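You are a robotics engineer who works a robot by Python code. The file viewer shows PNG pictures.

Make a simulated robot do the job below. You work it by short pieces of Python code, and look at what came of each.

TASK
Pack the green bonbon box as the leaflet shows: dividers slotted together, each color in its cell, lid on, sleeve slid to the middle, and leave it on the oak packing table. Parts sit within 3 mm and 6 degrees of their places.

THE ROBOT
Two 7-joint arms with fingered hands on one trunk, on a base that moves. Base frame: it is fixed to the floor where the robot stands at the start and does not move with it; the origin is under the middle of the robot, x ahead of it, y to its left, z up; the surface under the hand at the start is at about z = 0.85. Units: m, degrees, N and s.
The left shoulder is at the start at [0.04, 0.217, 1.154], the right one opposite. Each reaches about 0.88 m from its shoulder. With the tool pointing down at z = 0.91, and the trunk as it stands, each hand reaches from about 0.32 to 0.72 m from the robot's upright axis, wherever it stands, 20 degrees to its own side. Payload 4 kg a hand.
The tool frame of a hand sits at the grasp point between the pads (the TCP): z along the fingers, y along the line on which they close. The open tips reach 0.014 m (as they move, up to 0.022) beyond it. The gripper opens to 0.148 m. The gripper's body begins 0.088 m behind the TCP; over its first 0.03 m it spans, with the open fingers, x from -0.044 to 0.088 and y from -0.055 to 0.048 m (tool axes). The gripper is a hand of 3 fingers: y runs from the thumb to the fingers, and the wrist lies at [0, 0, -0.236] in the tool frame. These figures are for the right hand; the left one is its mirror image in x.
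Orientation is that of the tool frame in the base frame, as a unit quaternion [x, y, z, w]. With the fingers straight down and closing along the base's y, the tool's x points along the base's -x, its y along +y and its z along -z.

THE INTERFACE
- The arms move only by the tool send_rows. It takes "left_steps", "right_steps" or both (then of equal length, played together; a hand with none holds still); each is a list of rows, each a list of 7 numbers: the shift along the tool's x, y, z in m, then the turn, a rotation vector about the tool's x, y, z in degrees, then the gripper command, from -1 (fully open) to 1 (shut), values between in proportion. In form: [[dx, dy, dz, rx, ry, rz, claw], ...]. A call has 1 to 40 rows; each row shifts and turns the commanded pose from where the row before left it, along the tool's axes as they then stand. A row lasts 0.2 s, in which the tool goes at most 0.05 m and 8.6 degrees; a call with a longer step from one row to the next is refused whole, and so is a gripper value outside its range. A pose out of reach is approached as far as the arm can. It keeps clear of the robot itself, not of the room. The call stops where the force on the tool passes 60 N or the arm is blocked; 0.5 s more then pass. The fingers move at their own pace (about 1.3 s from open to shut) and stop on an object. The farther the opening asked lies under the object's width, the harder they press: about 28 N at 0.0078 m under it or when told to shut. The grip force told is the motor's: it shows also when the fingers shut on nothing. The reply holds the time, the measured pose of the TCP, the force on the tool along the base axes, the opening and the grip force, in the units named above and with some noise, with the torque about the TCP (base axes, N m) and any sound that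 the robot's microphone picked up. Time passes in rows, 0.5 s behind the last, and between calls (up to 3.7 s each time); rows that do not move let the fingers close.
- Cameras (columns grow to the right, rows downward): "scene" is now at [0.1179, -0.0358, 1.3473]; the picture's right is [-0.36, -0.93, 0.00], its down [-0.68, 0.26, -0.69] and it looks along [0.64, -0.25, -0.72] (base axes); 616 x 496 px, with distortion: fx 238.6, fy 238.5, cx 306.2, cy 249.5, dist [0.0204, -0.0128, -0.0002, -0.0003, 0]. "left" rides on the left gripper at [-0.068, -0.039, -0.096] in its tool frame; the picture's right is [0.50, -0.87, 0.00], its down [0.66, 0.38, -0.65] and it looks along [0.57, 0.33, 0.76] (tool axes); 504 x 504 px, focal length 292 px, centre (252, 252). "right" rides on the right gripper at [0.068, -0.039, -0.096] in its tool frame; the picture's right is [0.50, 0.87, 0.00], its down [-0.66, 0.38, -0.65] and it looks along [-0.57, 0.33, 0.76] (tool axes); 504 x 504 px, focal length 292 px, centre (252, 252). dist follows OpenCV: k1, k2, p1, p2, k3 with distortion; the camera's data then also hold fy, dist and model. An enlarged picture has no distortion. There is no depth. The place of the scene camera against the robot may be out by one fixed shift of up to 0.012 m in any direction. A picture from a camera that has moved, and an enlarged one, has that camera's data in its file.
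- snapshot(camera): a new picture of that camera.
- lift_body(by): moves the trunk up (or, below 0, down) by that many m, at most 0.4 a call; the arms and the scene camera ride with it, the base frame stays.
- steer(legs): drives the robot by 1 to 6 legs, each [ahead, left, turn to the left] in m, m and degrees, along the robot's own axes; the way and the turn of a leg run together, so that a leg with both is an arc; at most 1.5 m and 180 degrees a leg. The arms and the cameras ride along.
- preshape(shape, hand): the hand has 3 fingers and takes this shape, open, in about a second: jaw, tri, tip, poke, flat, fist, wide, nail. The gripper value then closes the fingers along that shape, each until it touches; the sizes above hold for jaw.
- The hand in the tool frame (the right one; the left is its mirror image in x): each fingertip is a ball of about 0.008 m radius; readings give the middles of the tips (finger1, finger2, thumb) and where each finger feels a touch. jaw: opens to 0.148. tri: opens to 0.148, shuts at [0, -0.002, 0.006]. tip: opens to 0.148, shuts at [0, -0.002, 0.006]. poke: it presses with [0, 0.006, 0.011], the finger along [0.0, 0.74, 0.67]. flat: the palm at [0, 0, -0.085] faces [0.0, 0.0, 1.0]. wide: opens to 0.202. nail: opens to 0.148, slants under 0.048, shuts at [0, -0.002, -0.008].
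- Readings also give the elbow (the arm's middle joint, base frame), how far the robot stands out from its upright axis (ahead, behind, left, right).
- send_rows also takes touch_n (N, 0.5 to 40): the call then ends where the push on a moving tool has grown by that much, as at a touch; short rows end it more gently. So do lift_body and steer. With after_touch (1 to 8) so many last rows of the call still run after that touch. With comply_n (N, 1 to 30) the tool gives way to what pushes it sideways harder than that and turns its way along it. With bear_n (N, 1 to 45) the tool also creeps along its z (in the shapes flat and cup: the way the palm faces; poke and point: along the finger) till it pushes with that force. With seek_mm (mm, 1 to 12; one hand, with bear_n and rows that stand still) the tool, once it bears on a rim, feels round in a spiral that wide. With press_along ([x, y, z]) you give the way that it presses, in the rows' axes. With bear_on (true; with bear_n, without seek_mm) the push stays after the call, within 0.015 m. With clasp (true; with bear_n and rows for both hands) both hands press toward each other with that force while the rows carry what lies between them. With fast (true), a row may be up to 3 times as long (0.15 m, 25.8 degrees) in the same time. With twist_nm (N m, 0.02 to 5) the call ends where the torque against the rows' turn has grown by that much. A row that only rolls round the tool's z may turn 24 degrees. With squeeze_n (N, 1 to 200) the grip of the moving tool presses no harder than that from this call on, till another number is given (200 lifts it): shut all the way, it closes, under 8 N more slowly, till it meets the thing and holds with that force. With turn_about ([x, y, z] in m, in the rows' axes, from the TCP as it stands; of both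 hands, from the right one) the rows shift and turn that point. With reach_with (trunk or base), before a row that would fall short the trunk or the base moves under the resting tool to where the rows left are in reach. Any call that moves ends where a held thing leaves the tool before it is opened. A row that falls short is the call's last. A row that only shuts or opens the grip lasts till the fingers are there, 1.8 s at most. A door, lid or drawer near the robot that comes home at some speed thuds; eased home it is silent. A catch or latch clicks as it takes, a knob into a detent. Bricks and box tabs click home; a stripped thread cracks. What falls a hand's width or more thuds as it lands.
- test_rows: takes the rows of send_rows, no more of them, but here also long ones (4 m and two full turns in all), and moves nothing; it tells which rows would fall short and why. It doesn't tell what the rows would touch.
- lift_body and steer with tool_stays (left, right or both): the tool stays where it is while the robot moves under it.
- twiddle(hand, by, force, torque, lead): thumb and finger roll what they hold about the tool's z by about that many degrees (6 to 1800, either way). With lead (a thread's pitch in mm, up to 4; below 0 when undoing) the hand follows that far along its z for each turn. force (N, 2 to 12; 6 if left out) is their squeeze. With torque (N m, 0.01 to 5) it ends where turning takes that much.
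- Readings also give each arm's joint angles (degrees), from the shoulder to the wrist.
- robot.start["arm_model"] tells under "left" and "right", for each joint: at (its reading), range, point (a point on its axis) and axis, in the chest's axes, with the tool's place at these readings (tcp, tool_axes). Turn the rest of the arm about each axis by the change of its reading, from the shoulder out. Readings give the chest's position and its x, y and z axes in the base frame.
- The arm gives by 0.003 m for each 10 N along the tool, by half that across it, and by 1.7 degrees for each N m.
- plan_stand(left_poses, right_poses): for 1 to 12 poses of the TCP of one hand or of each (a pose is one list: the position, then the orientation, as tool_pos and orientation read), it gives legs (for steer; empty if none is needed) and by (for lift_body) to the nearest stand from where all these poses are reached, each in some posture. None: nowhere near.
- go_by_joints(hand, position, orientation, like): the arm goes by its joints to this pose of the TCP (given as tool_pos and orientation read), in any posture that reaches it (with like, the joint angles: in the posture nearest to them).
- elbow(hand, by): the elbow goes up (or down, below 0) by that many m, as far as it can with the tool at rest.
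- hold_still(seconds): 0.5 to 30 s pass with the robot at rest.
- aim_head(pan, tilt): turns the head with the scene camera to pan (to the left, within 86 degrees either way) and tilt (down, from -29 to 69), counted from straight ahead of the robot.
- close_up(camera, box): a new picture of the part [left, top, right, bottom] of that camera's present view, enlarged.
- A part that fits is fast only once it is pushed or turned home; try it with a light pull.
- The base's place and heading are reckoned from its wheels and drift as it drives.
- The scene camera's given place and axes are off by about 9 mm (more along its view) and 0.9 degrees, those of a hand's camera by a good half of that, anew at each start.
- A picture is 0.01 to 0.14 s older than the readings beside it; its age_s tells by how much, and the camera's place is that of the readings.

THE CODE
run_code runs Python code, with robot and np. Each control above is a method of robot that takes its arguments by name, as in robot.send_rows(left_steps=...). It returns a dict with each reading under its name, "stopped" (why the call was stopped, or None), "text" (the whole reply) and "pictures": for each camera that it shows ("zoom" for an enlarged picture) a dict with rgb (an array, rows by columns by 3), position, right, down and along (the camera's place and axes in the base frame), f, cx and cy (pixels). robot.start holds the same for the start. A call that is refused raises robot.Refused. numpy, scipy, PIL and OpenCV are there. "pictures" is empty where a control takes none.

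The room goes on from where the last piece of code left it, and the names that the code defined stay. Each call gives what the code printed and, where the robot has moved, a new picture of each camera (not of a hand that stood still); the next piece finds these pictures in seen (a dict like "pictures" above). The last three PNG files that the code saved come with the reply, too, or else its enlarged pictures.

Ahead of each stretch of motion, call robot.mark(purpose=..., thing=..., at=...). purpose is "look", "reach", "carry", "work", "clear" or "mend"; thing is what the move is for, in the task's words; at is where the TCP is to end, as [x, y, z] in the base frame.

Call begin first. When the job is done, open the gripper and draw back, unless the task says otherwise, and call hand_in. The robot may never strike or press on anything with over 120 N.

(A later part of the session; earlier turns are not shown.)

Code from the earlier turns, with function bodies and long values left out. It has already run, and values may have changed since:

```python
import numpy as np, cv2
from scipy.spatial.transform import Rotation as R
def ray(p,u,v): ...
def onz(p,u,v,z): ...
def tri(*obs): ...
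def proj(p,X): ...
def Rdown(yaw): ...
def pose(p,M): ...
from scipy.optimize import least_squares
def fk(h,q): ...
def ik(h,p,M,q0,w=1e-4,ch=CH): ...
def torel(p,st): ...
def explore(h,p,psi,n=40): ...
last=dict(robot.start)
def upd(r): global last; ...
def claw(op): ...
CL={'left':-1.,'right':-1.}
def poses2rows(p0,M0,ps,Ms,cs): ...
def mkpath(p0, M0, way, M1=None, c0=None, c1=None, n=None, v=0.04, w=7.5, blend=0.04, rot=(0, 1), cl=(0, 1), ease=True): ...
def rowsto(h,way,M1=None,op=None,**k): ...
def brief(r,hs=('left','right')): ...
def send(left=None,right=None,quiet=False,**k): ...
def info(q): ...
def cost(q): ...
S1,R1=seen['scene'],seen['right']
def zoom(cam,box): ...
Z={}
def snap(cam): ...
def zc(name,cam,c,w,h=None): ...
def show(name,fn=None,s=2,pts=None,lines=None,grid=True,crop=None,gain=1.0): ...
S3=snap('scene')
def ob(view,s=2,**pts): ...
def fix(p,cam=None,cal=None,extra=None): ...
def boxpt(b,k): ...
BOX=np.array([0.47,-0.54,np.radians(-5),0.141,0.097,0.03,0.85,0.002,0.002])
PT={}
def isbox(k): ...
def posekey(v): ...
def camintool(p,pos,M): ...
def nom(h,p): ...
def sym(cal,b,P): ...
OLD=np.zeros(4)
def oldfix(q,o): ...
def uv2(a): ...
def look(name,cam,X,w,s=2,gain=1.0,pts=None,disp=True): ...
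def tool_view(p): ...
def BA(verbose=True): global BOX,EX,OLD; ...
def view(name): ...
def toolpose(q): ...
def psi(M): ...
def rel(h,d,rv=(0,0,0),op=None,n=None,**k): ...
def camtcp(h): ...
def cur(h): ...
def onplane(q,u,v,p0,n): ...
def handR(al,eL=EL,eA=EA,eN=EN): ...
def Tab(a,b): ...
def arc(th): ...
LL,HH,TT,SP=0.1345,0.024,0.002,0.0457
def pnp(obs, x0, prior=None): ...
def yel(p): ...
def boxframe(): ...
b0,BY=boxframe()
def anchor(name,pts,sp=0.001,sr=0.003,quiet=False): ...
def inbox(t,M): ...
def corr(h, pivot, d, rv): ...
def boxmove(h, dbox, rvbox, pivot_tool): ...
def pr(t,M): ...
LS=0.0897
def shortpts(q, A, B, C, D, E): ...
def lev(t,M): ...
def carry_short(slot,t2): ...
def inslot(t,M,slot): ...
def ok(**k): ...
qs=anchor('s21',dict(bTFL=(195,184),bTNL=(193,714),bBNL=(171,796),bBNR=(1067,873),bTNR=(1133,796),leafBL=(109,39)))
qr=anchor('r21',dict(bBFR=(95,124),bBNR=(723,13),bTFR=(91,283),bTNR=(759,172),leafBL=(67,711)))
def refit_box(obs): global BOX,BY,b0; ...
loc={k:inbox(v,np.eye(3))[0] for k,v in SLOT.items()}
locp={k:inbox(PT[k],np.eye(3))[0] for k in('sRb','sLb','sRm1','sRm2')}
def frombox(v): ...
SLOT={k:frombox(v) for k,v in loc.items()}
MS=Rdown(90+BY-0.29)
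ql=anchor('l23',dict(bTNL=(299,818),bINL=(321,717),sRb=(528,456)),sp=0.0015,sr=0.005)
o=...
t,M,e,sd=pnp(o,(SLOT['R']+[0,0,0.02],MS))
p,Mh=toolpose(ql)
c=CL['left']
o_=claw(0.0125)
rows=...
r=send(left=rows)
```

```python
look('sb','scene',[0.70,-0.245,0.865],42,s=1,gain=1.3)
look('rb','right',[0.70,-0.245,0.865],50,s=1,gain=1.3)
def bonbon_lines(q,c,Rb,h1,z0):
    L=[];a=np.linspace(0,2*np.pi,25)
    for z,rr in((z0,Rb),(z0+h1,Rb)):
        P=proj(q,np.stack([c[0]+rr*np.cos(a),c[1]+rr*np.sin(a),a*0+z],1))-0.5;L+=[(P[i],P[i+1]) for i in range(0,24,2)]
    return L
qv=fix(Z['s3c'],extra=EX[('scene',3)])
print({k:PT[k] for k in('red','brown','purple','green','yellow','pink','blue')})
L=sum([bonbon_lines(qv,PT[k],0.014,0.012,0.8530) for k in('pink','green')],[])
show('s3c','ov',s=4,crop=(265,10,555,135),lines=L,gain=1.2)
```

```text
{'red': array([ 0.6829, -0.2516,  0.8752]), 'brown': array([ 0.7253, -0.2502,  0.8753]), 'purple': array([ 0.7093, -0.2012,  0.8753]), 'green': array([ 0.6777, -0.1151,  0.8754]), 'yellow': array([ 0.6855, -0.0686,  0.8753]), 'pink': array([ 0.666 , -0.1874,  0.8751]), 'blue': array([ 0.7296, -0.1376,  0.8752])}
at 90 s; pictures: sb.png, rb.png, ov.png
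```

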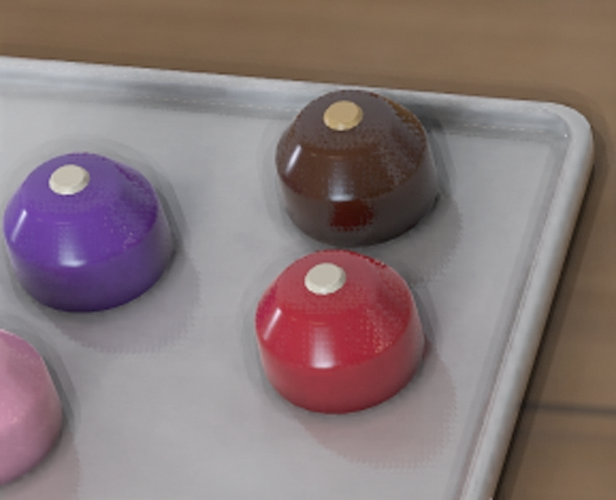

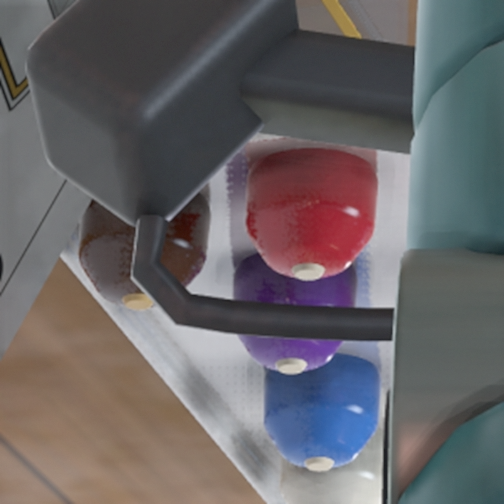

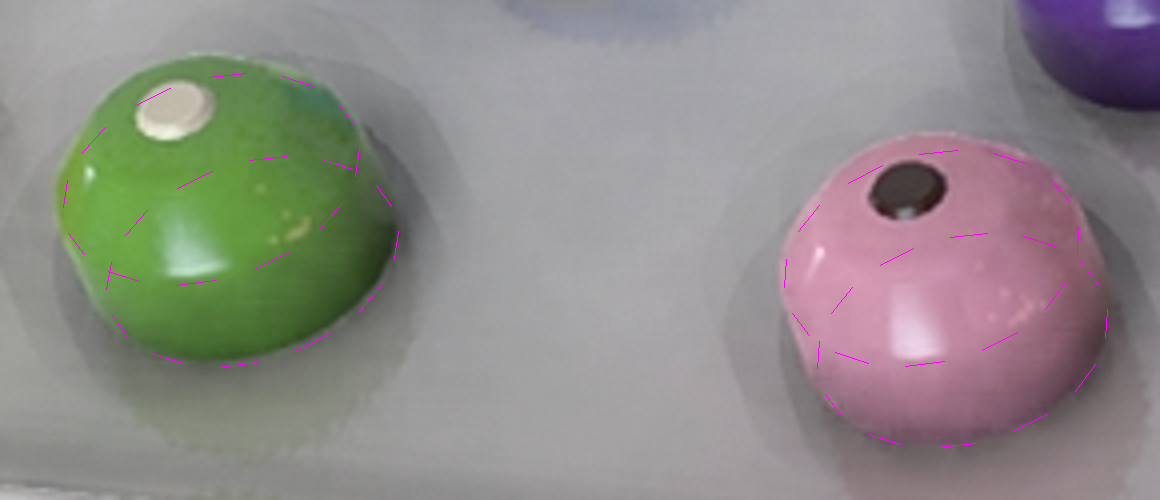

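```python
qo=oldfix(fix(Z['r_old0'],extra=EX[('right','o0')]),OLD);PT['white']=onz(qo,537/2,674/2,0.8753);print('white',PT['white'])
qt=fix(Z['s_tray']);TRAY=np.array([onz(qt,u/2,v/2,0.859) for u,v in((5,660),(1095,775),(1222,352),(232,275))]);print(TRAY)
S3c=fix(dict(S3,cam='scene'));S1c=oldfix(fix(dict(S1,cam='scene')),OLD)
LTL=tri((S3c,340,122),(S1c,367.5,112.5));LTR=tri((S3c,556,123.5),(S1c,482,97.5));print(LTL,LTR)
LBL=PT['leafBL'];LBR=onz(S3c,507,262,LBL[2]);print(LBL,LBR)
ex_=(LBR-LBL)/np.linalg.norm(LBR-LBL)
o,d=ray(S3c,340,122);A=np.stack([d,-np.array([0,0,1.]),-np.cross(ex_,[0,0,-1.])],1);print('TL by edge square',o+d*np.linalg.solve(A,LBL-o)[0])
```

```text
white [ 0.7449 -0.0928  0.8753]
[[ 0.6509 -0.0339  0.859 ]
 [ 0.614  -0.2779  0.859 ]
 [ 0.7445 -0.2963  0.859 ]
 [ 0.7767 -0.0487  0.859 ]]
(array([ 0.725 , -0.4578,  1.118 ]), [3.0, 3.0]) (array([ 0.7195, -0.8895,  1.1148]), [3.8, 3.8])
[ 0.5769 -0.4556  0.8558] [ 0.5592 -0.8754  0.8558]
TL by edge square [ 0.7552 -0.4631  1.1012]
at 90 s; pictures: none, as the robot has not moved
```

```python
LTLp=np.array([0.722,-0.458,1.12]);ey_=LTLp-LBL;ey_-=ex_*(ey_@ex_);LH=np.linalg.norm(ey_);ey_/=LH;LW=np.linalg.norm(LBR-LBL)
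def dleaf(X):
    d=np.atleast_2d(X)-LBL;c=LBL+np.outer(np.clip(d@ex_,0,LW+0.01),ex_)+np.outer(np.clip(d@ey_,0,LH),ey_);return np.linalg.norm(np.atleast_2d(X)-c,axis=1)
def handspheres(h,op):
    r=op/2+0.008;S=[];s=1 if h=='right' else -1
    for a in(30,150,270):
        u=uv2(a);S+=[(*(u*r+[0,0,0.0]),0.014),(*(u*max(0.05,min(r+0.035,0.07+0.1*r))+[0,0,-0.045]),0.014)]
    S+=[(0,0,-0.115,0.06),(s*0.08,-0.046,-0.108,0.028),(0,0,-0.19,0.05),(0,0,-0.26,0.075)];return np.array(S)
def trace(p,M,rows):
    out=[]
    for row in rows:
        p=p+M@np.array(row[:3]);M=M@R.from_rotvec(row[3:6],degrees=True).as_matrix();out.append((p,M,0.074*(1-row[6])))
    return out
def leafgap(h,p,M,rows):
    g=1
    for a,B,op in trace(p,M,rows):
        S=handspheres(h,op);g=min(g,(dleaf(a+S[:,:3]@B.T)-S[:,3]).min())
    return g
CMD={'left':cur('left'),'right':cur('right')}
def go(left=None,right=None,check=True,**k):
    a={h:v for h,v in(('left',left),('right',right)) if v is not None}
    if check:
        assert ok(**a)
        for h,v in a.items():
            gp=leafgap(h,*CMD[h],v);assert gp>0.008,('leaflet',h,gp)
    r=send(left=left,right=right,**k)
    for h,v in a.items():
        if r['stopped'] or 'out of reach' in r['text']: CMD[h]=cur(h)
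        else: CMD[h]=trace(*CMD[h],v)[-1][:2]
        p,M=cur(h);print('  ',h,'cmd',CMD[h][0],'is-cmd mm',((p-CMD[h][0])*1000).round(1),R.from_matrix(CMD[h][1].T@M).as_rotvec(degrees=True).round(2),'tips',r[h+'_fingertips'])
    return r
def path(h,way,M1=None,op=None,**k):
    return mkpath(*CMD[h],way,M1,CL[h],CL[h] if op is None else claw(op),**k)
ONTRAY=['brown','purple','yellow','green','white','red','pink','blue']
def segd(X,a,b):
    t=np.clip((X-a)@(b-a)/((b-a)@(b-a)),0,1);return np.linalg.norm(X-a-t*(b-a))
def pickgap(name,ps,op=0.042):
    c=PT[name].copy();c[2]=0.865;g=1
    for a in(ps+60,ps-60,ps+180):
        for t in np.linspace(0,1,5):
            X=c+uv2(a)*(op/2+0.008+0.022*t)+[0,0,0.008*t]
            for k in ONTRAY:
                if k!=name: g=min(g,np.linalg.norm((X-PT[k])[:2])-0.0143-0.009)
            for i in range(4): g=min(g,segd(X,TRAY[i]+[0,0,-0.002],TRAY[(i+1)%4]+[0,0,-0.002])-0.009-0.0035)
    return g
tmp=list(ONTRAY)
for k in tmp[:6]:
    print(k,[(ps,round(pickgap(k,ps)*1000)) for ps in range(120,241,10)]);ONTRAY.remove(k)
ONTRAY=tmp
```

```text
brown [(120, -21), (130, -17), (140, -10), (150, -7), (160, -16), (170, -21), (180, -13), (190, -4), (200, -4), (210, -4), (220, -7), (230, -14), (240, -21)]
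purple [(120, -9), (130, -7), (140, -6), (150, 1), (160, -2), (170, -10), (180, -17), (190, -14), (200, -6), (210, -13), (220, -21), (230, -17), (240, -9)]
yellow [(120, -4), (130, -4), (140, -4), (150, -8), (160, -10), (170, -5), (180, -7), (190, -15), (200, -22), (210, -15), (220, -8), (230, -2), (240, -4)]
green [(120, -2), (130, -1), (140, -7), (150, -15), (160, -17), (170, -10), (180, -1), (190, -2), (200, -3), (210, -1), (220, -1), (230, -2), (240, -2)]
white [(120, -1), (130, -3), (140, -4), (150, -4), (160, -4), (170, -6), (180, -14), (190, -21), (200, -16), (210, -8), (220, -2), (230, 0), (240, -1)]
red [(120, 0), (130, 2), (140, 6), (150, -2), (160, -7), (170, -7), (180, -2), (190, -2), (200, -2), (210, -2), (220, -2), (230, -1), (240, 0)]
at 90 s; pictures: none, as the robot has not moved
```

```python
ql=view('l_rack');qs_=view('s_rack')
for z in (0.856,0.858,0.860,0.862):
    a,b=onz(qs_,190/2,158/2,z),onz(qs_,1230/2,262/2,z);c=onz(ql,900/2,275/2,z);u=(b-a)/np.linalg.norm(b-a);print(z,np.cross(u,c-a)[2])
def dbon(X,c):
    rr=np.linalg.norm((X-c)[:2]);z=X[2]-0.8535;P=[(0.0143,0),(0.0143,0.012),(0.0085,0.0205),(0,0.022)]
    return min(segd(np.array([rr,z]),np.array(P[i]),np.array(P[i+1])) for i in range(3))*(-1 if rr<0.0143 and z<0.012 else 1)
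cen=TRAY.mean(0);RIM=np.array([t+(cen-t)/np.linalg.norm(cen-t)*0.003 for t in TRAY]);RIM[:,2]=0.8578
def pickgap(name,ps,rt,shape,others):
    c=PT[name].copy();c[2]=0.865;g=1
    for a,dl in((ps+60,0),(ps-60,0),(ps+180,1)):
        dr,dz={'jaw':[(0.0165,0.0175),(0.010,0.022)],'nail':[(0.0206,0.010),(0.0215,0.008)]}[shape][dl]
        for t in np.linspace(0,1,4):
            X=c+uv2(a)*(rt+dr*t)+[0,0,dz*t]
            for k in others: g=min(g,dbon(X,PT[k])-0.009)
            for i in range(4): g=min(g,segd(X,RIM[i],RIM[(i+1)%4])-0.009-0.002)
    return g
order=['red','brown','purple','green','yellow','white']
for shape in('jaw','nail'):
    left=list(ONTRAY);print(shape)
    for k in order:
        left.remove(k);print(' ',k,[(ps,round(pickgap(k,ps,0.027,shape,left)*1000)) for ps in range(120,241,10)])
```

```text
0.856 -0.0014402072070159345
0.858 4.8871772309076744e-05
0.86 0.001537950751634069
0.862 0.0030270297309589068
jaw
  red [(120, 1), (130, 2), (140, 5), (150, 1), (160, -3), (170, -6), (180, -8), (190, -7), (200, -5), (210, -1), (220, -1), (230, 1), (240, 3)]
  brown [(120, -1), (130, -3), (140, -4), (150, -4), (160, -3), (170, -3), (180, -3), (190, -3), (200, -4), (210, -3), (220, -2), (230, 1), (240, -1)]
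  purple [(120, -3), (130, 1), (140, 6), (150, 11), (160, 10), (170, 9), (180, 8), (190, 3), (200, -1), (210, -5), (220, -7), (230, -6), (240, -3)]
  green [(120, -1), (130, -5), (140, -6), (150, -5), (160, -1), (170, 3), (180, 8), (190, 7), (200, 5), (210, 3), (220, 2), (230, 2), (240, 1)]
  yellow [(120, -3), (130, -4), (140, -4), (150, -4), (160, -4), (170, -3), (180, -2), (190, 1), (200, 4), (210, 3), (220, 0), (230, -2), (240, -3)]
  white [(120, 0), (130, -2), (140, -4), (150, -4), (160, -4), (170, -3), (180, -4), (190, -6), (200, -5), (210, -3), (220, -1), (230, 1), (240, 0)]
nail
  red [(120, -8), (130, -6), (140, 0), (150, -1), (160, -6), (170, -8), (180, -8), (190, -9), (200, -8), (210, -3), (220, -1), (230, -5), (240, -9)]
  brown [(120, -1), (130, -3), (140, -4), (150, -4), (160, -8), (170, -9), (180, -6), (190, -3), (200, -4), (210, -3), (220, -2), (230, 0), (240, -1)]
  purple [(120, -6), (130, -1), (140, 1), (150, 4), (160, 3), (170, 2), (180, 2), (190, 2), (200, -3), (210, -9), (220, -9), (230, -9), (240, -6)]
  green [(120, -3), (130, -9), (140, -9), (150, -9), (160, -9), (170, -4), (180, 2), (190, 3), (200, 2), (210, 1), (220, 0), (230, 0), (240, -4)]
  yellow [(120, -3), (130, -4), (140, -4), (150, -4), (160, -4), (170, -3), (180, -2), (190, 0), (200, 3), (210, 1), (220, -1), (230, -2), (240, -3)]
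  white [(120, 0), (130, -2), (140, -4), (150, -4), (160, -4), (170, -3), (180, -8), (190, -9), (200, -9), (210, -4), (220, -1), (230, 1), (240, 0)]
at 90 s; pictures: none, as the robot has not moved
```

```python
RIM[:,2]=0.856
left=list(ONTRAY)
for k in order:
    left.remove(k);print(' ',k,[(ps,round(pickgap(k,ps,0.0275,'nail',left)*1000)) for ps in range(120,241,10)])
ZG=0.8655-0.008
def to_bonbon(name,ps,op=0.038):
    p,M=CMD['left'];g=PT[name].copy();g[2]=ZG
    robot.mark(purpose='reach',thing=name+' bonbon',at=list(map(float,g)))
    way=[[p[0],p[1],0.922],[max(p[0],0.50)+0.01,-0.37,0.925],[g[0],g[1],0.925],g+[0,0,0.027]]
    rows=path('left',way,Rdown(ps),op=op,v=0.046,w=8.3,blend=0.04,rot=(0.08,0.85),cl=(0.1,0.4))
    return go(left=rows)
r=to_bonbon('red',142)
GRP=25
look('l25','left',PT['red'],400,gain=1.1);look('s25','scene',b0+[0,0,0.02],95,gain=1.4)
print({k:(proj(fix(Z['l25']),PT[k])[0]*2).round(0) for k in ONTRAY})
```

```text
red [(120, -8), (130, -6), (140, 0), (150, -1), (160, -6), (170, -8), (180, -8), (190, -9), (200, -8), (210, -3), (220, 0), (230, -5), (240, -8)]
  brown [(120, 0), (130, -1), (140, -2), (150, -3), (160, -8), (170, -9), (180, -6), (190, -2), (200, -2), (210, -2), (220, -1), (230, 2), (240, 0)]
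  purple [(120, -6), (130, -1), (140, 1), (150, 5), (160, 4), (170, 4), (180, 4), (190, 2), (200, -4), (210, -9), (220, -9), (230, -9), (240, -6)]
  green [(120, -3), (130, -9), (140, -9), (150, -9), (160, -8), (170, -5), (180, 2), (190, 3), (200, 2), (210, 2), (220, 2), (230, 2), (240, -4)]
  yellow [(120, -2), (130, -2), (140, -2), (150, -3), (160, -4), (170, -1), (180, 0), (190, 2), (200, 4), (210, 3), (220, 1), (230, -1), (240, -2)]
  white [(120, 1), (130, -1), (140, -2), (150, -2), (160, -2), (170, -3), (180, -9), (190, -9), (200, -8), (210, -4), (220, 0), (230, 2), (240, 1)]
t 93.5 stopped None
left [0.6872, -0.2513, 0.8862] psi 141.70 z [-0.0035  0.0027 -1.    ] F [-0.7, -0.4, 0.0] M [0.0, -0.02, 0.02] op 0.0366 gf 0.1 q [94.8, 52.5, -101.9, 104.6, -119.1, 97.8, 1.8] el [0.5606, -0.0044, 1.1673]
  | left joints allow a turn about the tool's z of: [180.0, -200.0]
   left cmd [ 0.6829 -0.2516  0.8845] is-cmd mm [ 2.9 -1.  -1.5] [-0.2  -0.02  0.38] tips [[-0.0232, 0.0129, -0.0075], [0.0226, 0.0138, -0.008], [-0.0007, -0.0272, -0.0084]]
{'brown': array([604., 286.]), 'purple': array([241., 261.]), 'yellow': array([-925.,   26.]), 'green': array([-419.,  240.]), 'white': array([-1123.,  -705.]), 'red': array([504., 504.]), 'pink': array([122., 464.]), 'blue': array([-350., -152.])}
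at 94 s; pictures: scene, left, l25.png, s25.png
```

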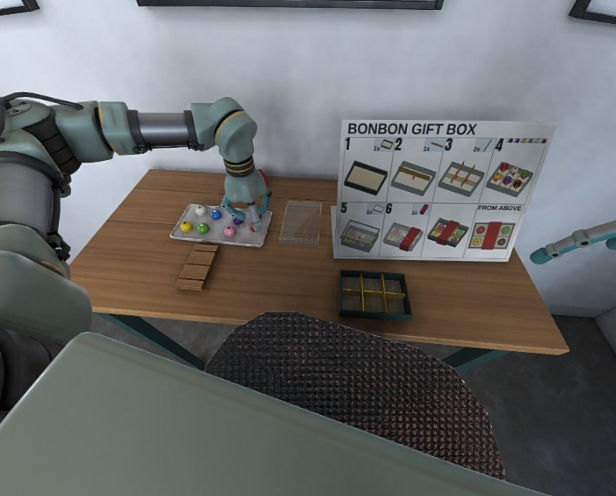

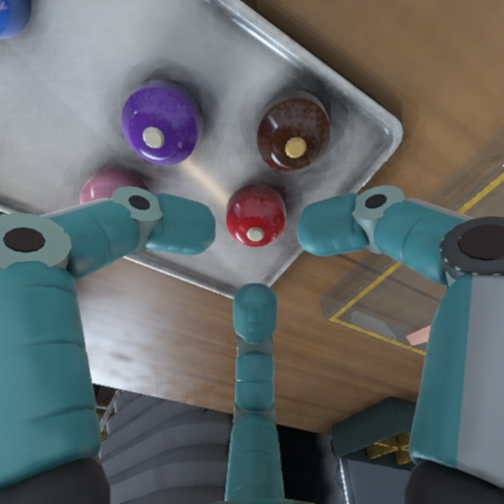

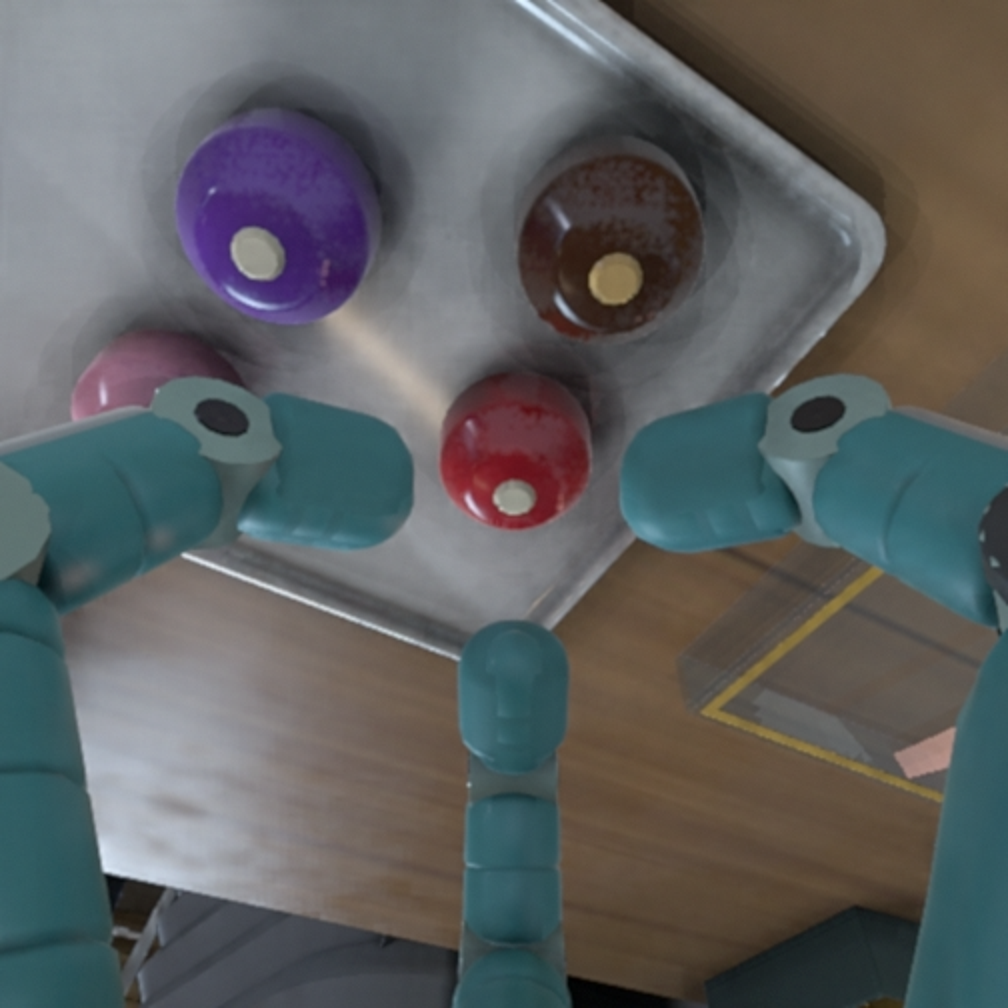

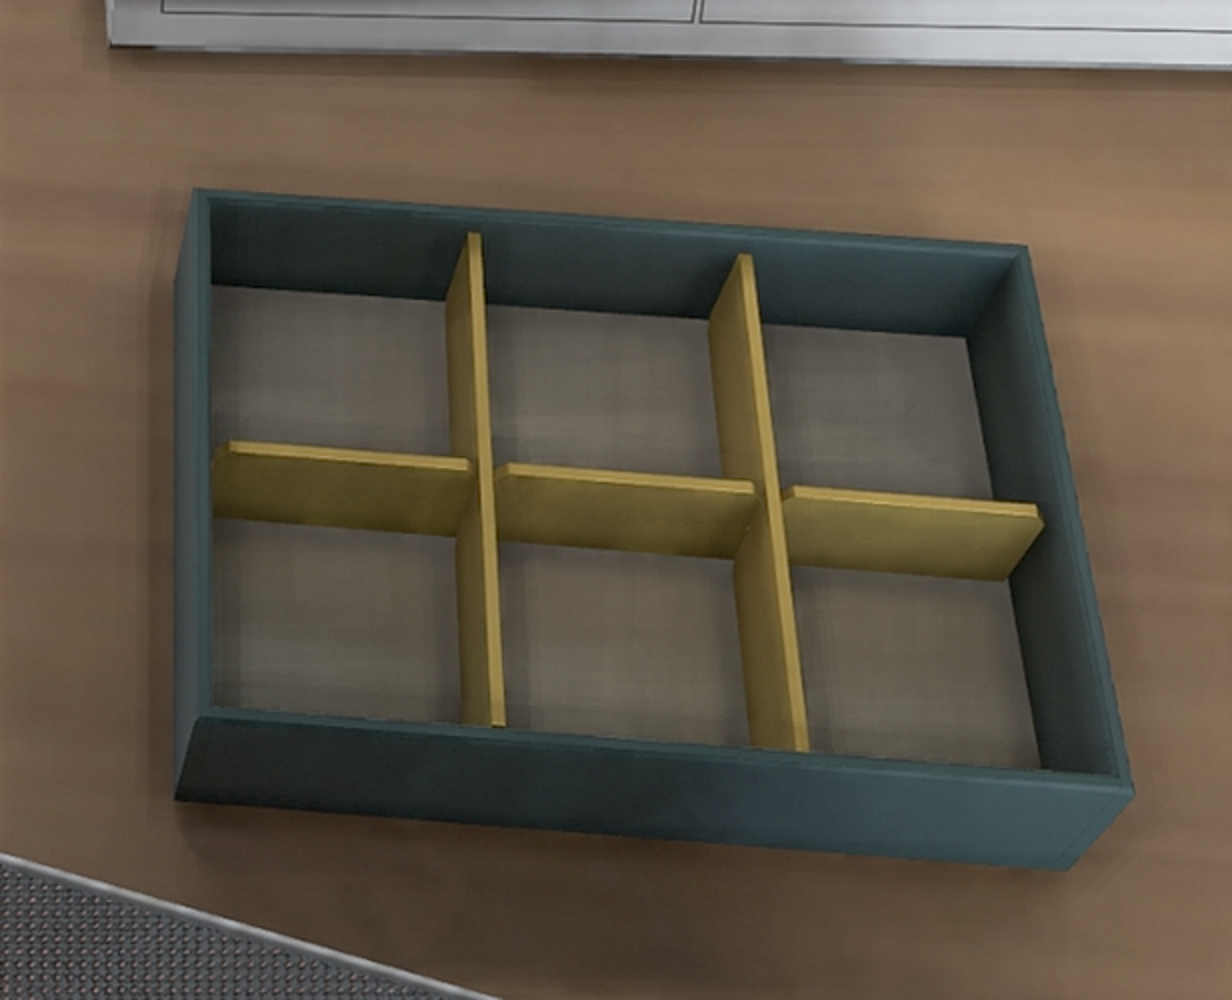

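```python
def blend(h,gp=1.0,gr=0.6,pose=None):
    p,M=pose or cur(h);a,B=CMD[h];CMD[h]=(a+(p-a)*gp,B@R.from_rotvec(R.from_matrix(B.T@M).as_rotvec()*gr).as_matrix())
qs=anchor('s25',dict(leafBL=(108,45),bTFL=(193,188),bTFR=(1028,246),bTNL=(195,717),bBNL=(174,799),bBNR=(1070,870),bTNR=(1136,792),bIFR=(966,337)))
qv=anchor('l25',dict(red=(514,497),brown=(615,279),purple=(257,253),lidNL=(701,712)),sp=0.0015)
pa,Ma=toolpose(qv);print('anchored',pa,'implied',cur('left')[0])
blend('left',1.0,0.8,(pa,Ma))
def grip_bonbon(name):
    g=PT[name].copy();g[2]=ZG;p,M=CMD['left']
    rows=path('left',[[g[0],g[1],p[2]-0.01],g],n=5,blend=0.005)+[[0,0,0,0,0,0,claw(0.022)],[0,0,0,0,0,0,claw(0.022)]]
    return go(left=rows,squeeze_n=4)
r=grip_bonbon('red')
GRP=26
look('l26','left',PT['red'],240,gain=1.1)
```

```text
s25 extra [-0.   0.6  0.4  1.8  0.1  2. ] res [ 0.3 -0.1  0.3 -0.4 -0.  -0.7  0.1  0.9  0.1 -0.  -1.  -0.1 -0.   0.   0.5  0.4]
l25 extra [-1.6  1.4 -0.7  1.6 -0.9 -2.2] res [-0.   0.2  0.4  0.1 -0.6  0.2  0.1 -0.7]
anchored [ 0.6848 -0.2511  0.8844] implied [ 0.6859 -0.2526  0.883 ]
t 96.0 stopped None
left [0.6819, -0.2515, 0.8585] psi 141.70 z [-0.0035  0.0027 -1.    ] F [-0.6, 0.5, -0.2] M [0.01, 0.01, 0.0] op 0.0277 gf 3.3 q [91.4, 52.5, -102.1, 105.2, -120.8, 94.9, 4.1] el [0.56, -0.0029, 1.1523]
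  | left_touch: [[-0.0124, 0.0075, -0.0078], [0.0126, 0.0064, -0.0082], [-0.0006, -0.0145, -0.0081]]
  | left joints allow a turn about the tool's z of: [180.0, -200.0]
   left cmd [ 0.6829 -0.2516  0.8575] is-cmd mm [-3.2  0.  -1. ] [-0.07  0.06  0.09] tips [[-0.018, 0.0101, -0.0088], [0.0176, 0.0106, -0.0085], [0.0001, -0.0212, -0.009]]
at 96 s; pictures: scene, left, l26.png
```

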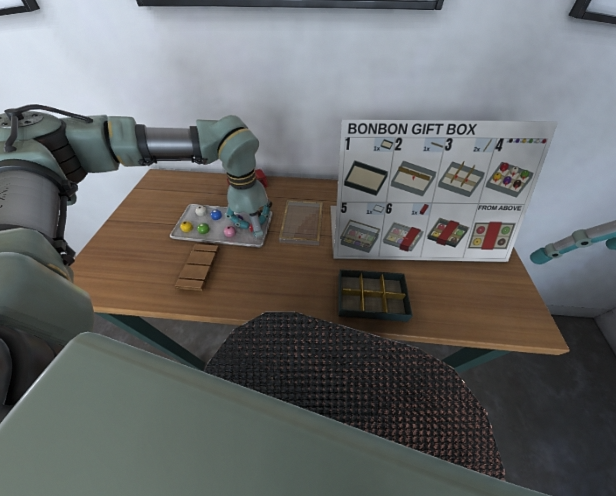

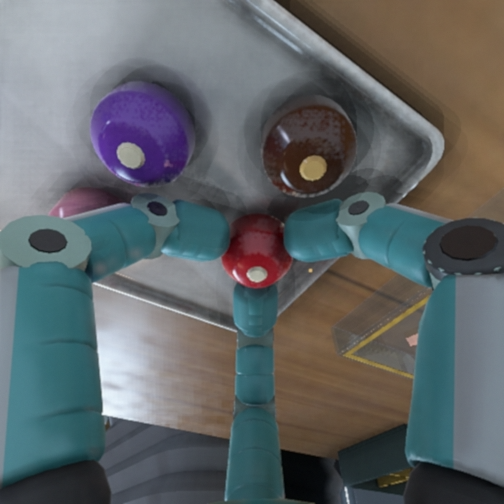

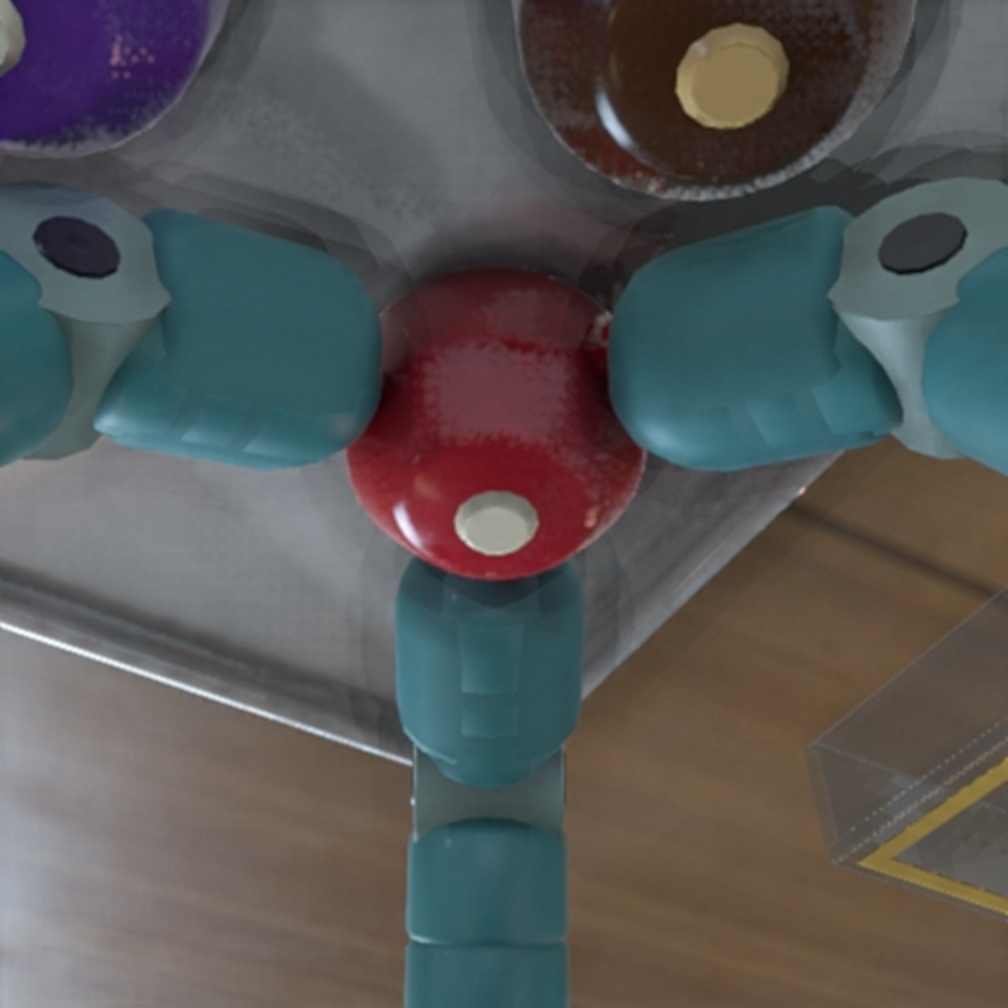

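```python
qv=anchor('l26',dict(brown=(733,75),lidNL=(858,862)),sp=0.0012)
pa,Ma=toolpose(qv);print('anchored',pa,'implied',cur('left')[0])
print('topping in tool',onz(tool_view(Z['l26']),497/2,523/2,-(0.8753-pa[2])))
CMD['left']=((np.array([0.6810,-0.2521,0.8575])+pa)/2,CMD['left'][1])
CELL=dict(red=(-0.046,-0.0236),white=(0,-0.0236),green=(0.046,-0.0236),yellow=(-0.046,0.0236),purple=(0,0.0236),brown=(0.046,0.0236))
PLACE=dict(red=(105,0.0395),white=(240,0.0385),green=(135,0.0395),yellow=(195,0.0395),purple=(180,0.0385),brown=(165,0.0395))
def to_cell(name,inhand=(0,0,0)):
    ps,h=PLACE[name];Mt=Rdown(ps+BY);g=frombox([*CELL[name],-h])-[0,0,0.0085]-Mt@np.array(inhand,float);p,M=CMD['left'];c=CL['left']
    robot.mark(purpose='carry',thing=name+' bonbon',at=list(map(float,g)))
    rows=[[0,0,-0.005,0,0,0,c],[0,0,-0.010,0,0,0,c]];p1=p+M@[0,0,-0.015]
    rows+=mkpath(p1,M,[[p[0],p[1],0.915],[0.535,-0.37,0.918],[g[0],g[1],0.918],g+[0,0,0.022]],Mt,c,c,v=0.042,w=8,blend=0.03,rot=(0.12,0.88))
    rows+=[[0,0,d,0,0,0,c] for d in(0.006,0.006,0.005,0.003,0.002)]
    return go(left=rows)
r=to_cell('red')
GRP=27
look('l27','left',frombox([*CELL['red'],-0.03]),400,gain=1.4);look('s27','scene',b0+[0,0,0.02],95,gain=1.4);look('r27','right',b0+[0,0,0.03],110,gain=1.4)
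print(inbox(*cur('left'))[0],inbox(*CMD['left'])[0])
```

```text
l26 extra [-0.3  0.3  0.  -0.5  1.6 -1.7] res [-0.2  0.   0.3 -0. ]
anchored [ 0.6794 -0.2516  0.8567] implied [ 0.6797 -0.2516  0.8565]
topping in tool [-0.0001 -0.0006 -0.0186]
t 100.9 stopped None
left [0.5018, -0.4848, 0.8826] psi 99.06 z [-0.0017 -0.0041 -1.    ] F [-0.5, 0.0, -0.3] M [0.0, 0.0, 0.0] op 0.0269 gf 3.0 q [92.3, 16.3, -98.5, 117.2, -121.8, 98.1, 8.4] el [0.6054, -0.2236, 1.162]
  | left_touch: [[-0.0123, 0.0068, -0.0078], [0.0117, 0.0073, -0.0077], [0.0006, -0.0139, -0.0072]]
  | left joints allow a turn about the tool's z of: [190.0, -190.0]
   left cmd [ 0.5    -0.4856  0.8818] is-cmd mm [ 0.9  0.7 -0. ] [ 0.23  0.18 -0.12] tips [[-0.018, 0.0101, -0.0088], [0.0177, 0.0108, -0.009], [0.0001, -0.0212, -0.009]]
[-0.0467 -0.0244 -0.031 ] [-0.046  -0.0236 -0.031 ]
at 101 s; pictures: scene, left, l27.png, s27.png, r27.png
```

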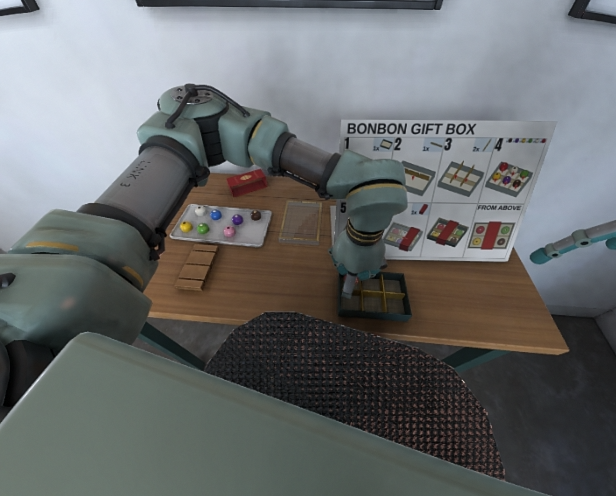

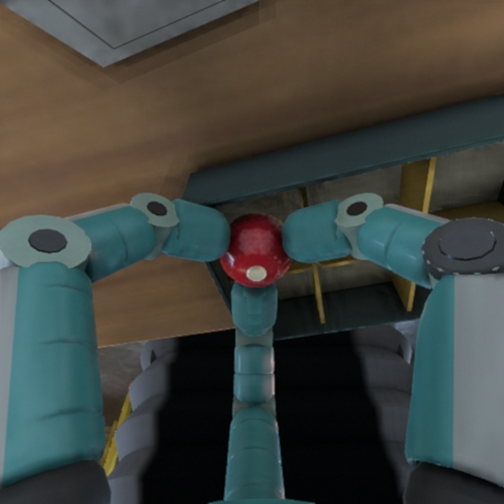

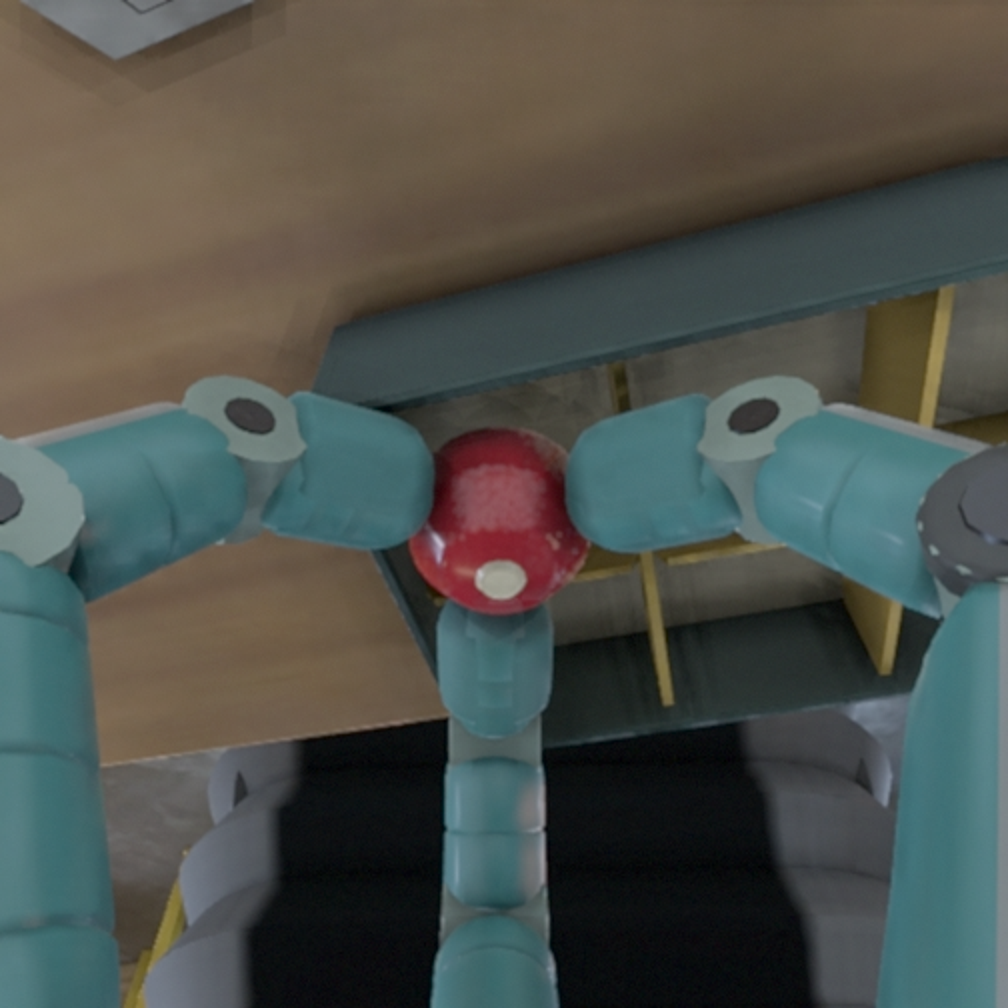

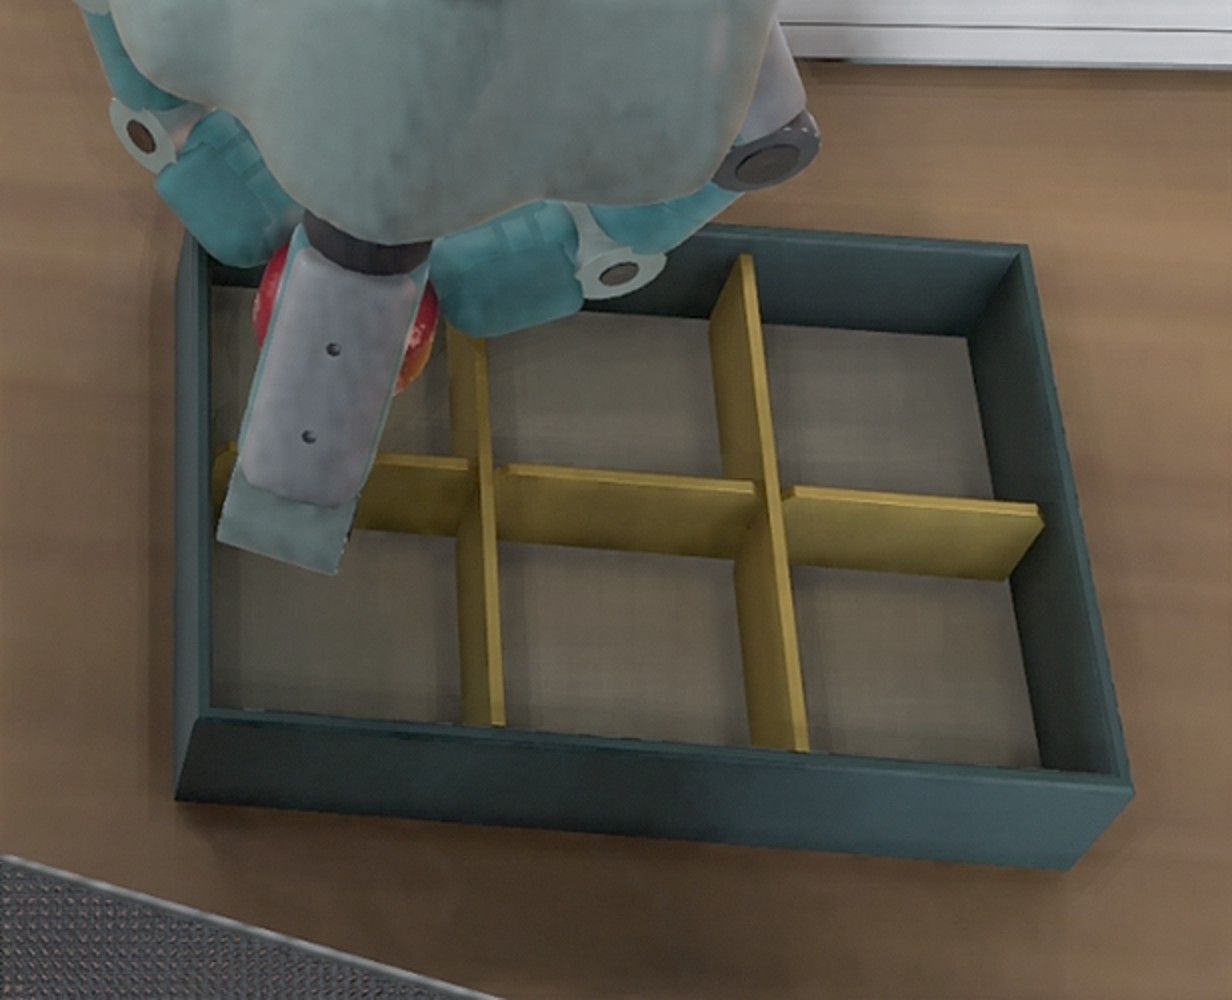

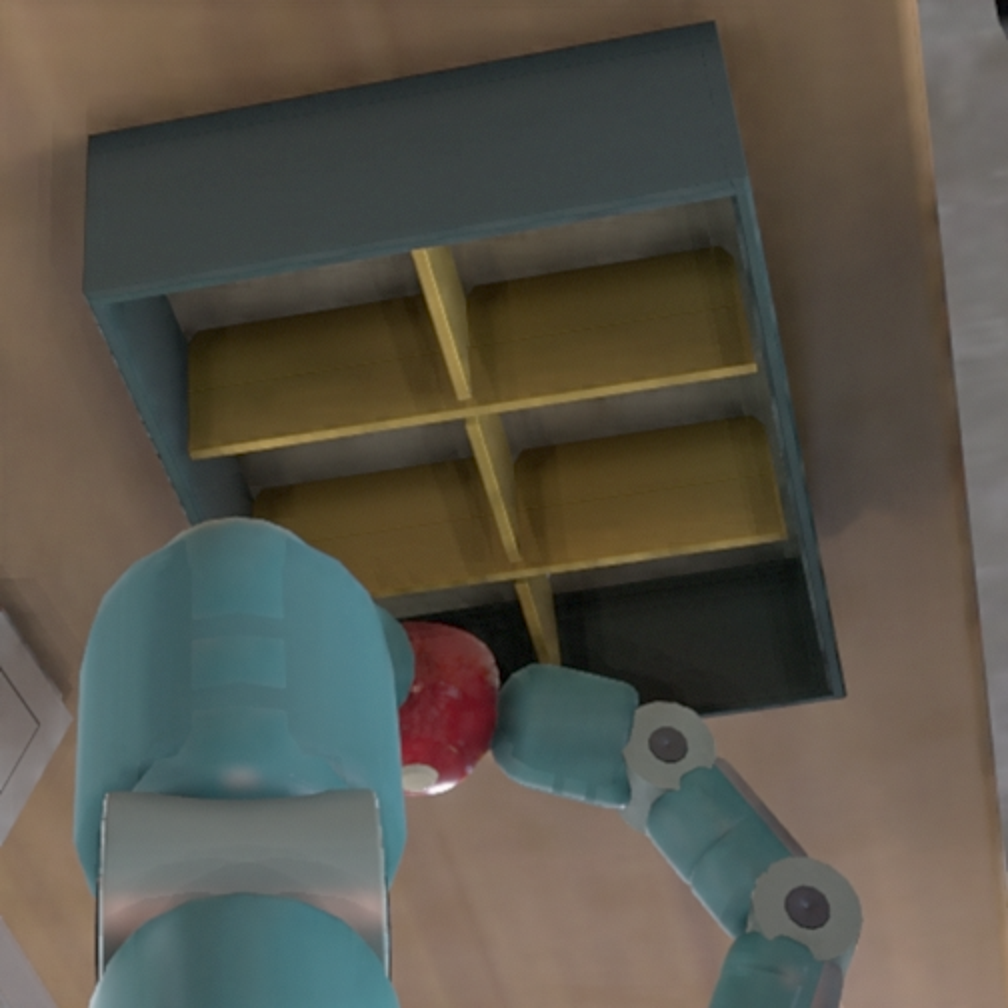

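```python
def setgrid():
    for k,x in(('L',-SP/2),('R',SP/2)):
        for n,y in(('N',LS/2),('F',-LS/2)): PT['d'+k+n]=frombox([x,y-0.0003,-0.0277])
        PT['x'+k]=frombox([x,-0.0003,-0.0277])
setgrid()
def report(name,pts,top,cell):
    qv=anchor(name,pts,sp=0.0012);pa,Ma=toolpose(qv);t=onz(tool_view(Z[name]),top[0]/2,top[1]/2,-0.0186)
    c=inbox(pa+Ma@(t*[1,1,0]),Ma)[0];print('in hand',t,'hand',inbox(pa,Ma)[0],'off mm',((c[:2]-CELL[cell])*1000).round(1))
    T=np.array([inbox(pa+Ma@np.array(f),Ma)[0] for f in last['left_fingertips']]);print('tips',T.round(4).tolist());return c,pa,Ma
report('l27',dict(bBFL=(335,326),leafBL=(118,58),dLN=(668,705),dRN=(885,673)),(501,579),'red');
```

```text
l27 extra [ 0.8  0.2 -0.7  1.9  0.9 -3.9] res [ 0.8  0.3 -0.8  0.   1.3 -0.5 -0.8  0.1]
in hand [-0.0007 -0.0007 -0.0186] hand [-0.0457 -0.0247 -0.0314] off mm [ 0.8 -1.9]
tips [[-0.0603, -0.0394, -0.0402], [-0.0515, -0.0048, -0.0404], [-0.0253, -0.0302, -0.0405]]
at 101 s; pictures: none, as the robot has not moved
```

```python
def release(dbox,op=0.037):
    p,M=CMD['left'];d=M.T@Rdown(180+BY)@np.array(dbox,float);c=CL['left'];rows=[]
    if np.linalg.norm(d)>0: rows=[[*map(float,d/2),0,0,0,c]]*2+[[0,0,0,0,0,0,c]]*2
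    rows+=[[0,0,0,0,0,0,claw(op)]]
    return go(left=rows)
r=release([-0.0005,0.0017,0.0022])
GRP=28
look('l28','left',frombox([*CELL['red'],-0.03]),400,gain=1.4);look('s28','scene',b0+[0,0,0.02],95,s=1,gain=1.4)
```

```text
t 102.8 stopped None
left [0.4999, -0.4843, 0.8808] psi 99.06 z [-0.0017 -0.0041 -1.    ] F [-0.8, 0.3, -0.7] M [0.05, -0.01, -0.01] op 0.0357 gf 0.1 q [92.1, 16.3, -98.6, 117.6, -122.1, 98.0, 8.8] el [0.6093, -0.2259, 1.1574]
  | left joints allow a turn about the tool's z of: [190.0, -190.0]
   left cmd [ 0.4983 -0.4849  0.8796] is-cmd mm [1.2 1.  0.6] [ 0.21  0.18 -0.18] tips [[-0.0223, 0.0136, -0.0092], [0.0223, 0.0124, -0.0088], [0.0003, -0.0264, -0.0092]]
at 103 s; pictures: scene, left, l28.png, s28.png
```

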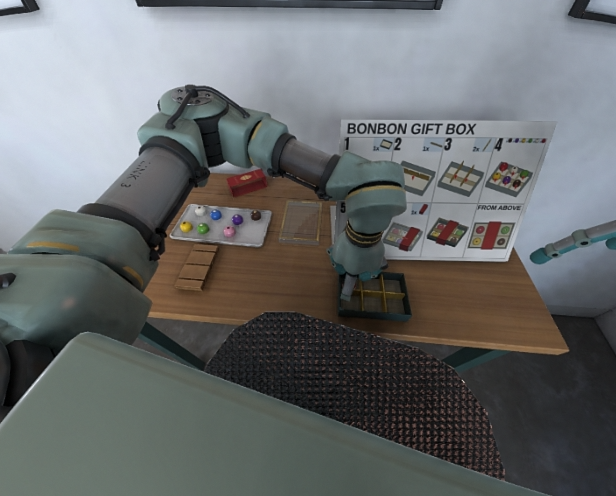

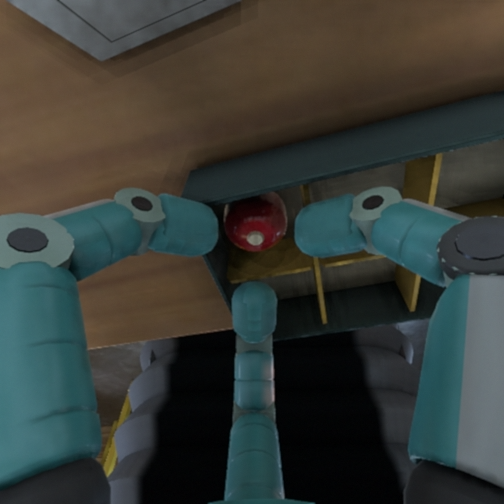

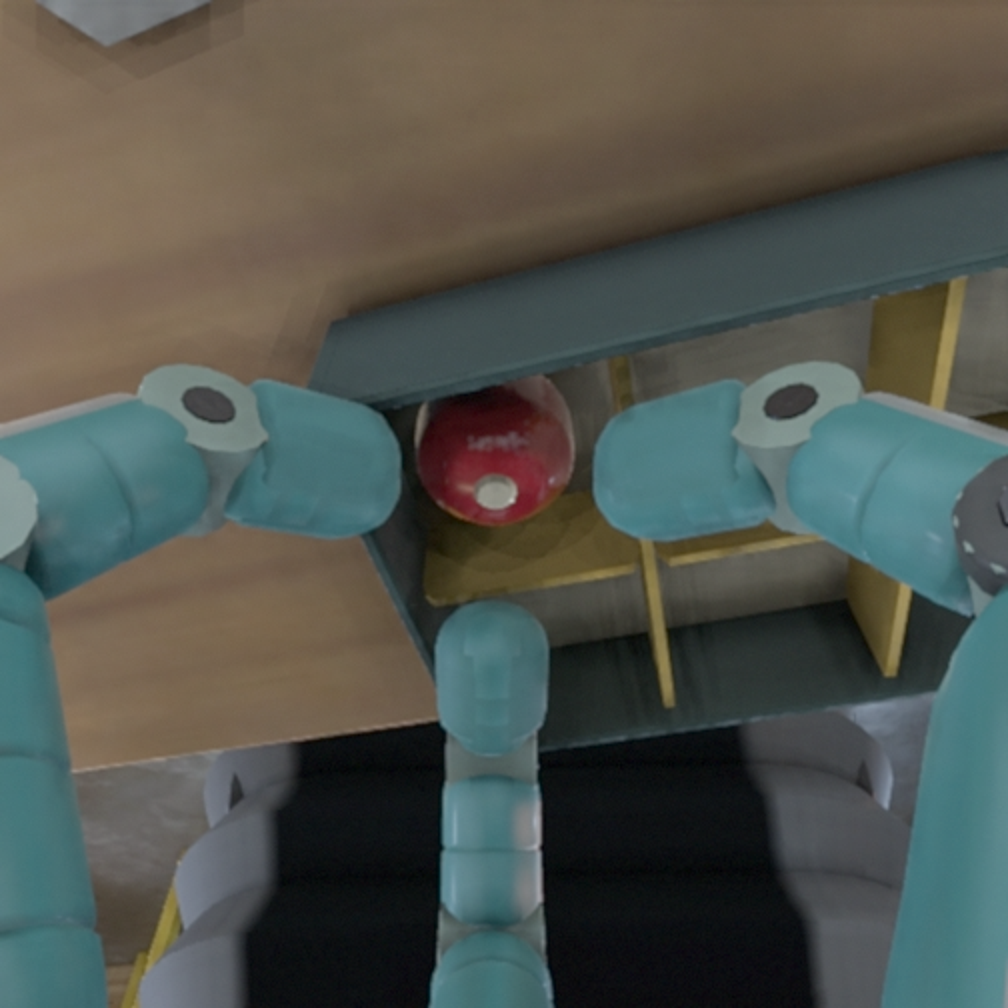

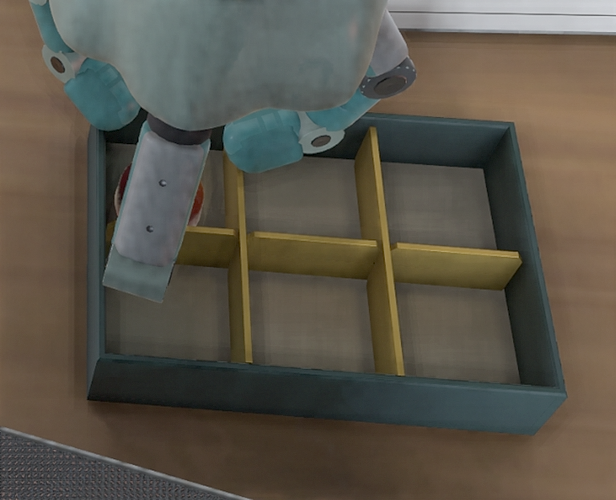

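```python
ZT=BOX[6]+BOX[8]+0.0218
qv=anchor('l28',dict(bBFL=(330,323),leafBL=(109,46),dLN=(670,707),dRN=(890,675)),sp=0.0012)
print('red off mm',((inbox(onz(qv,495/2,492/2,ZT),np.eye(3))[0][:2]-CELL['red'])*1000).round(1))
pa,Ma=toolpose(qv);print((pa-CMD['left'][0])*1000);blend('left',0.5,0.5,(pa,Ma))
def fetch(name,ps,op=0.040):
    p,M=CMD['left'];g=PT[name].copy();g[2]=ZG
    robot.mark(purpose='reach',thing=name+' bonbon',at=list(map(float,g)))
    way=[[p[0],p[1],0.918],[0.535,-0.37,0.92],[g[0],g[1],0.918],g+[0,0,0.03]]
    rows=path('left',way,Rdown(ps),op=op,v=0.046,w=8.3,blend=0.03,rot=(0.06,0.88),cl=(0.1,0.16))
    c=claw(op);rows+=[[0,0,d,0,0,0,c] for d in(0.007,0.007,0.007,0.005,0.004)]+[[0,0,0,0,0,0,c],[0,0,0,0,0,0,claw(0.022)],[0,0,0,0,0,0,claw(0.022)]]
    return go(left=rows,squeeze_n=4)
r=fetch('brown',230)
GRP=29
look('l29','left',PT['brown'],300,s=1,gain=1.1);look('s29','scene',b0+[0,0,0.02],95,s=1,gain=1.4)
```

```text
l28 extra [ 0.9  0.3 -0.5  1.9  0.7 -2.4] res [ 1.4 -0.1 -1.   0.1  1.  -0.2 -0.9  0.1]
red off mm [-0.7  0.7]
[ 1.1705 -0.002   0.9889]
t 111.0 stopped None
left [0.7256, -0.2509, 0.8577] psi -129.99 z [ 0.0026  0.0012 -1.    ] F [-0.2, -0.2, 0.3] M [-0.01, -0.01, -0.01] op 0.0273 gf 3.9 q [81.3, 49.9, -86.7, 93.9, -129.1, 105.0, 79.2] el [0.567, -0.0176, 1.1142]
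  | left_touch: [[-0.012, 0.0066, -0.0082], [0.0125, 0.0067, -0.008], [0.0001, -0.0153, -0.0077]]
  | left joints allow a turn about the tool's z of: [260.0, -110.0]
   left cmd [ 0.7253 -0.2502  0.8575] is-cmd mm [-0.2 -0.9 -1.1] [ 0.1   0.03 -0.05] tips [[-0.0172, 0.0095, -0.0096], [0.0183, 0.0102, -0.0086], [0.0, -0.0225, -0.0089]]
at 111 s; pictures: scene, left, l29.png, s29.png
```

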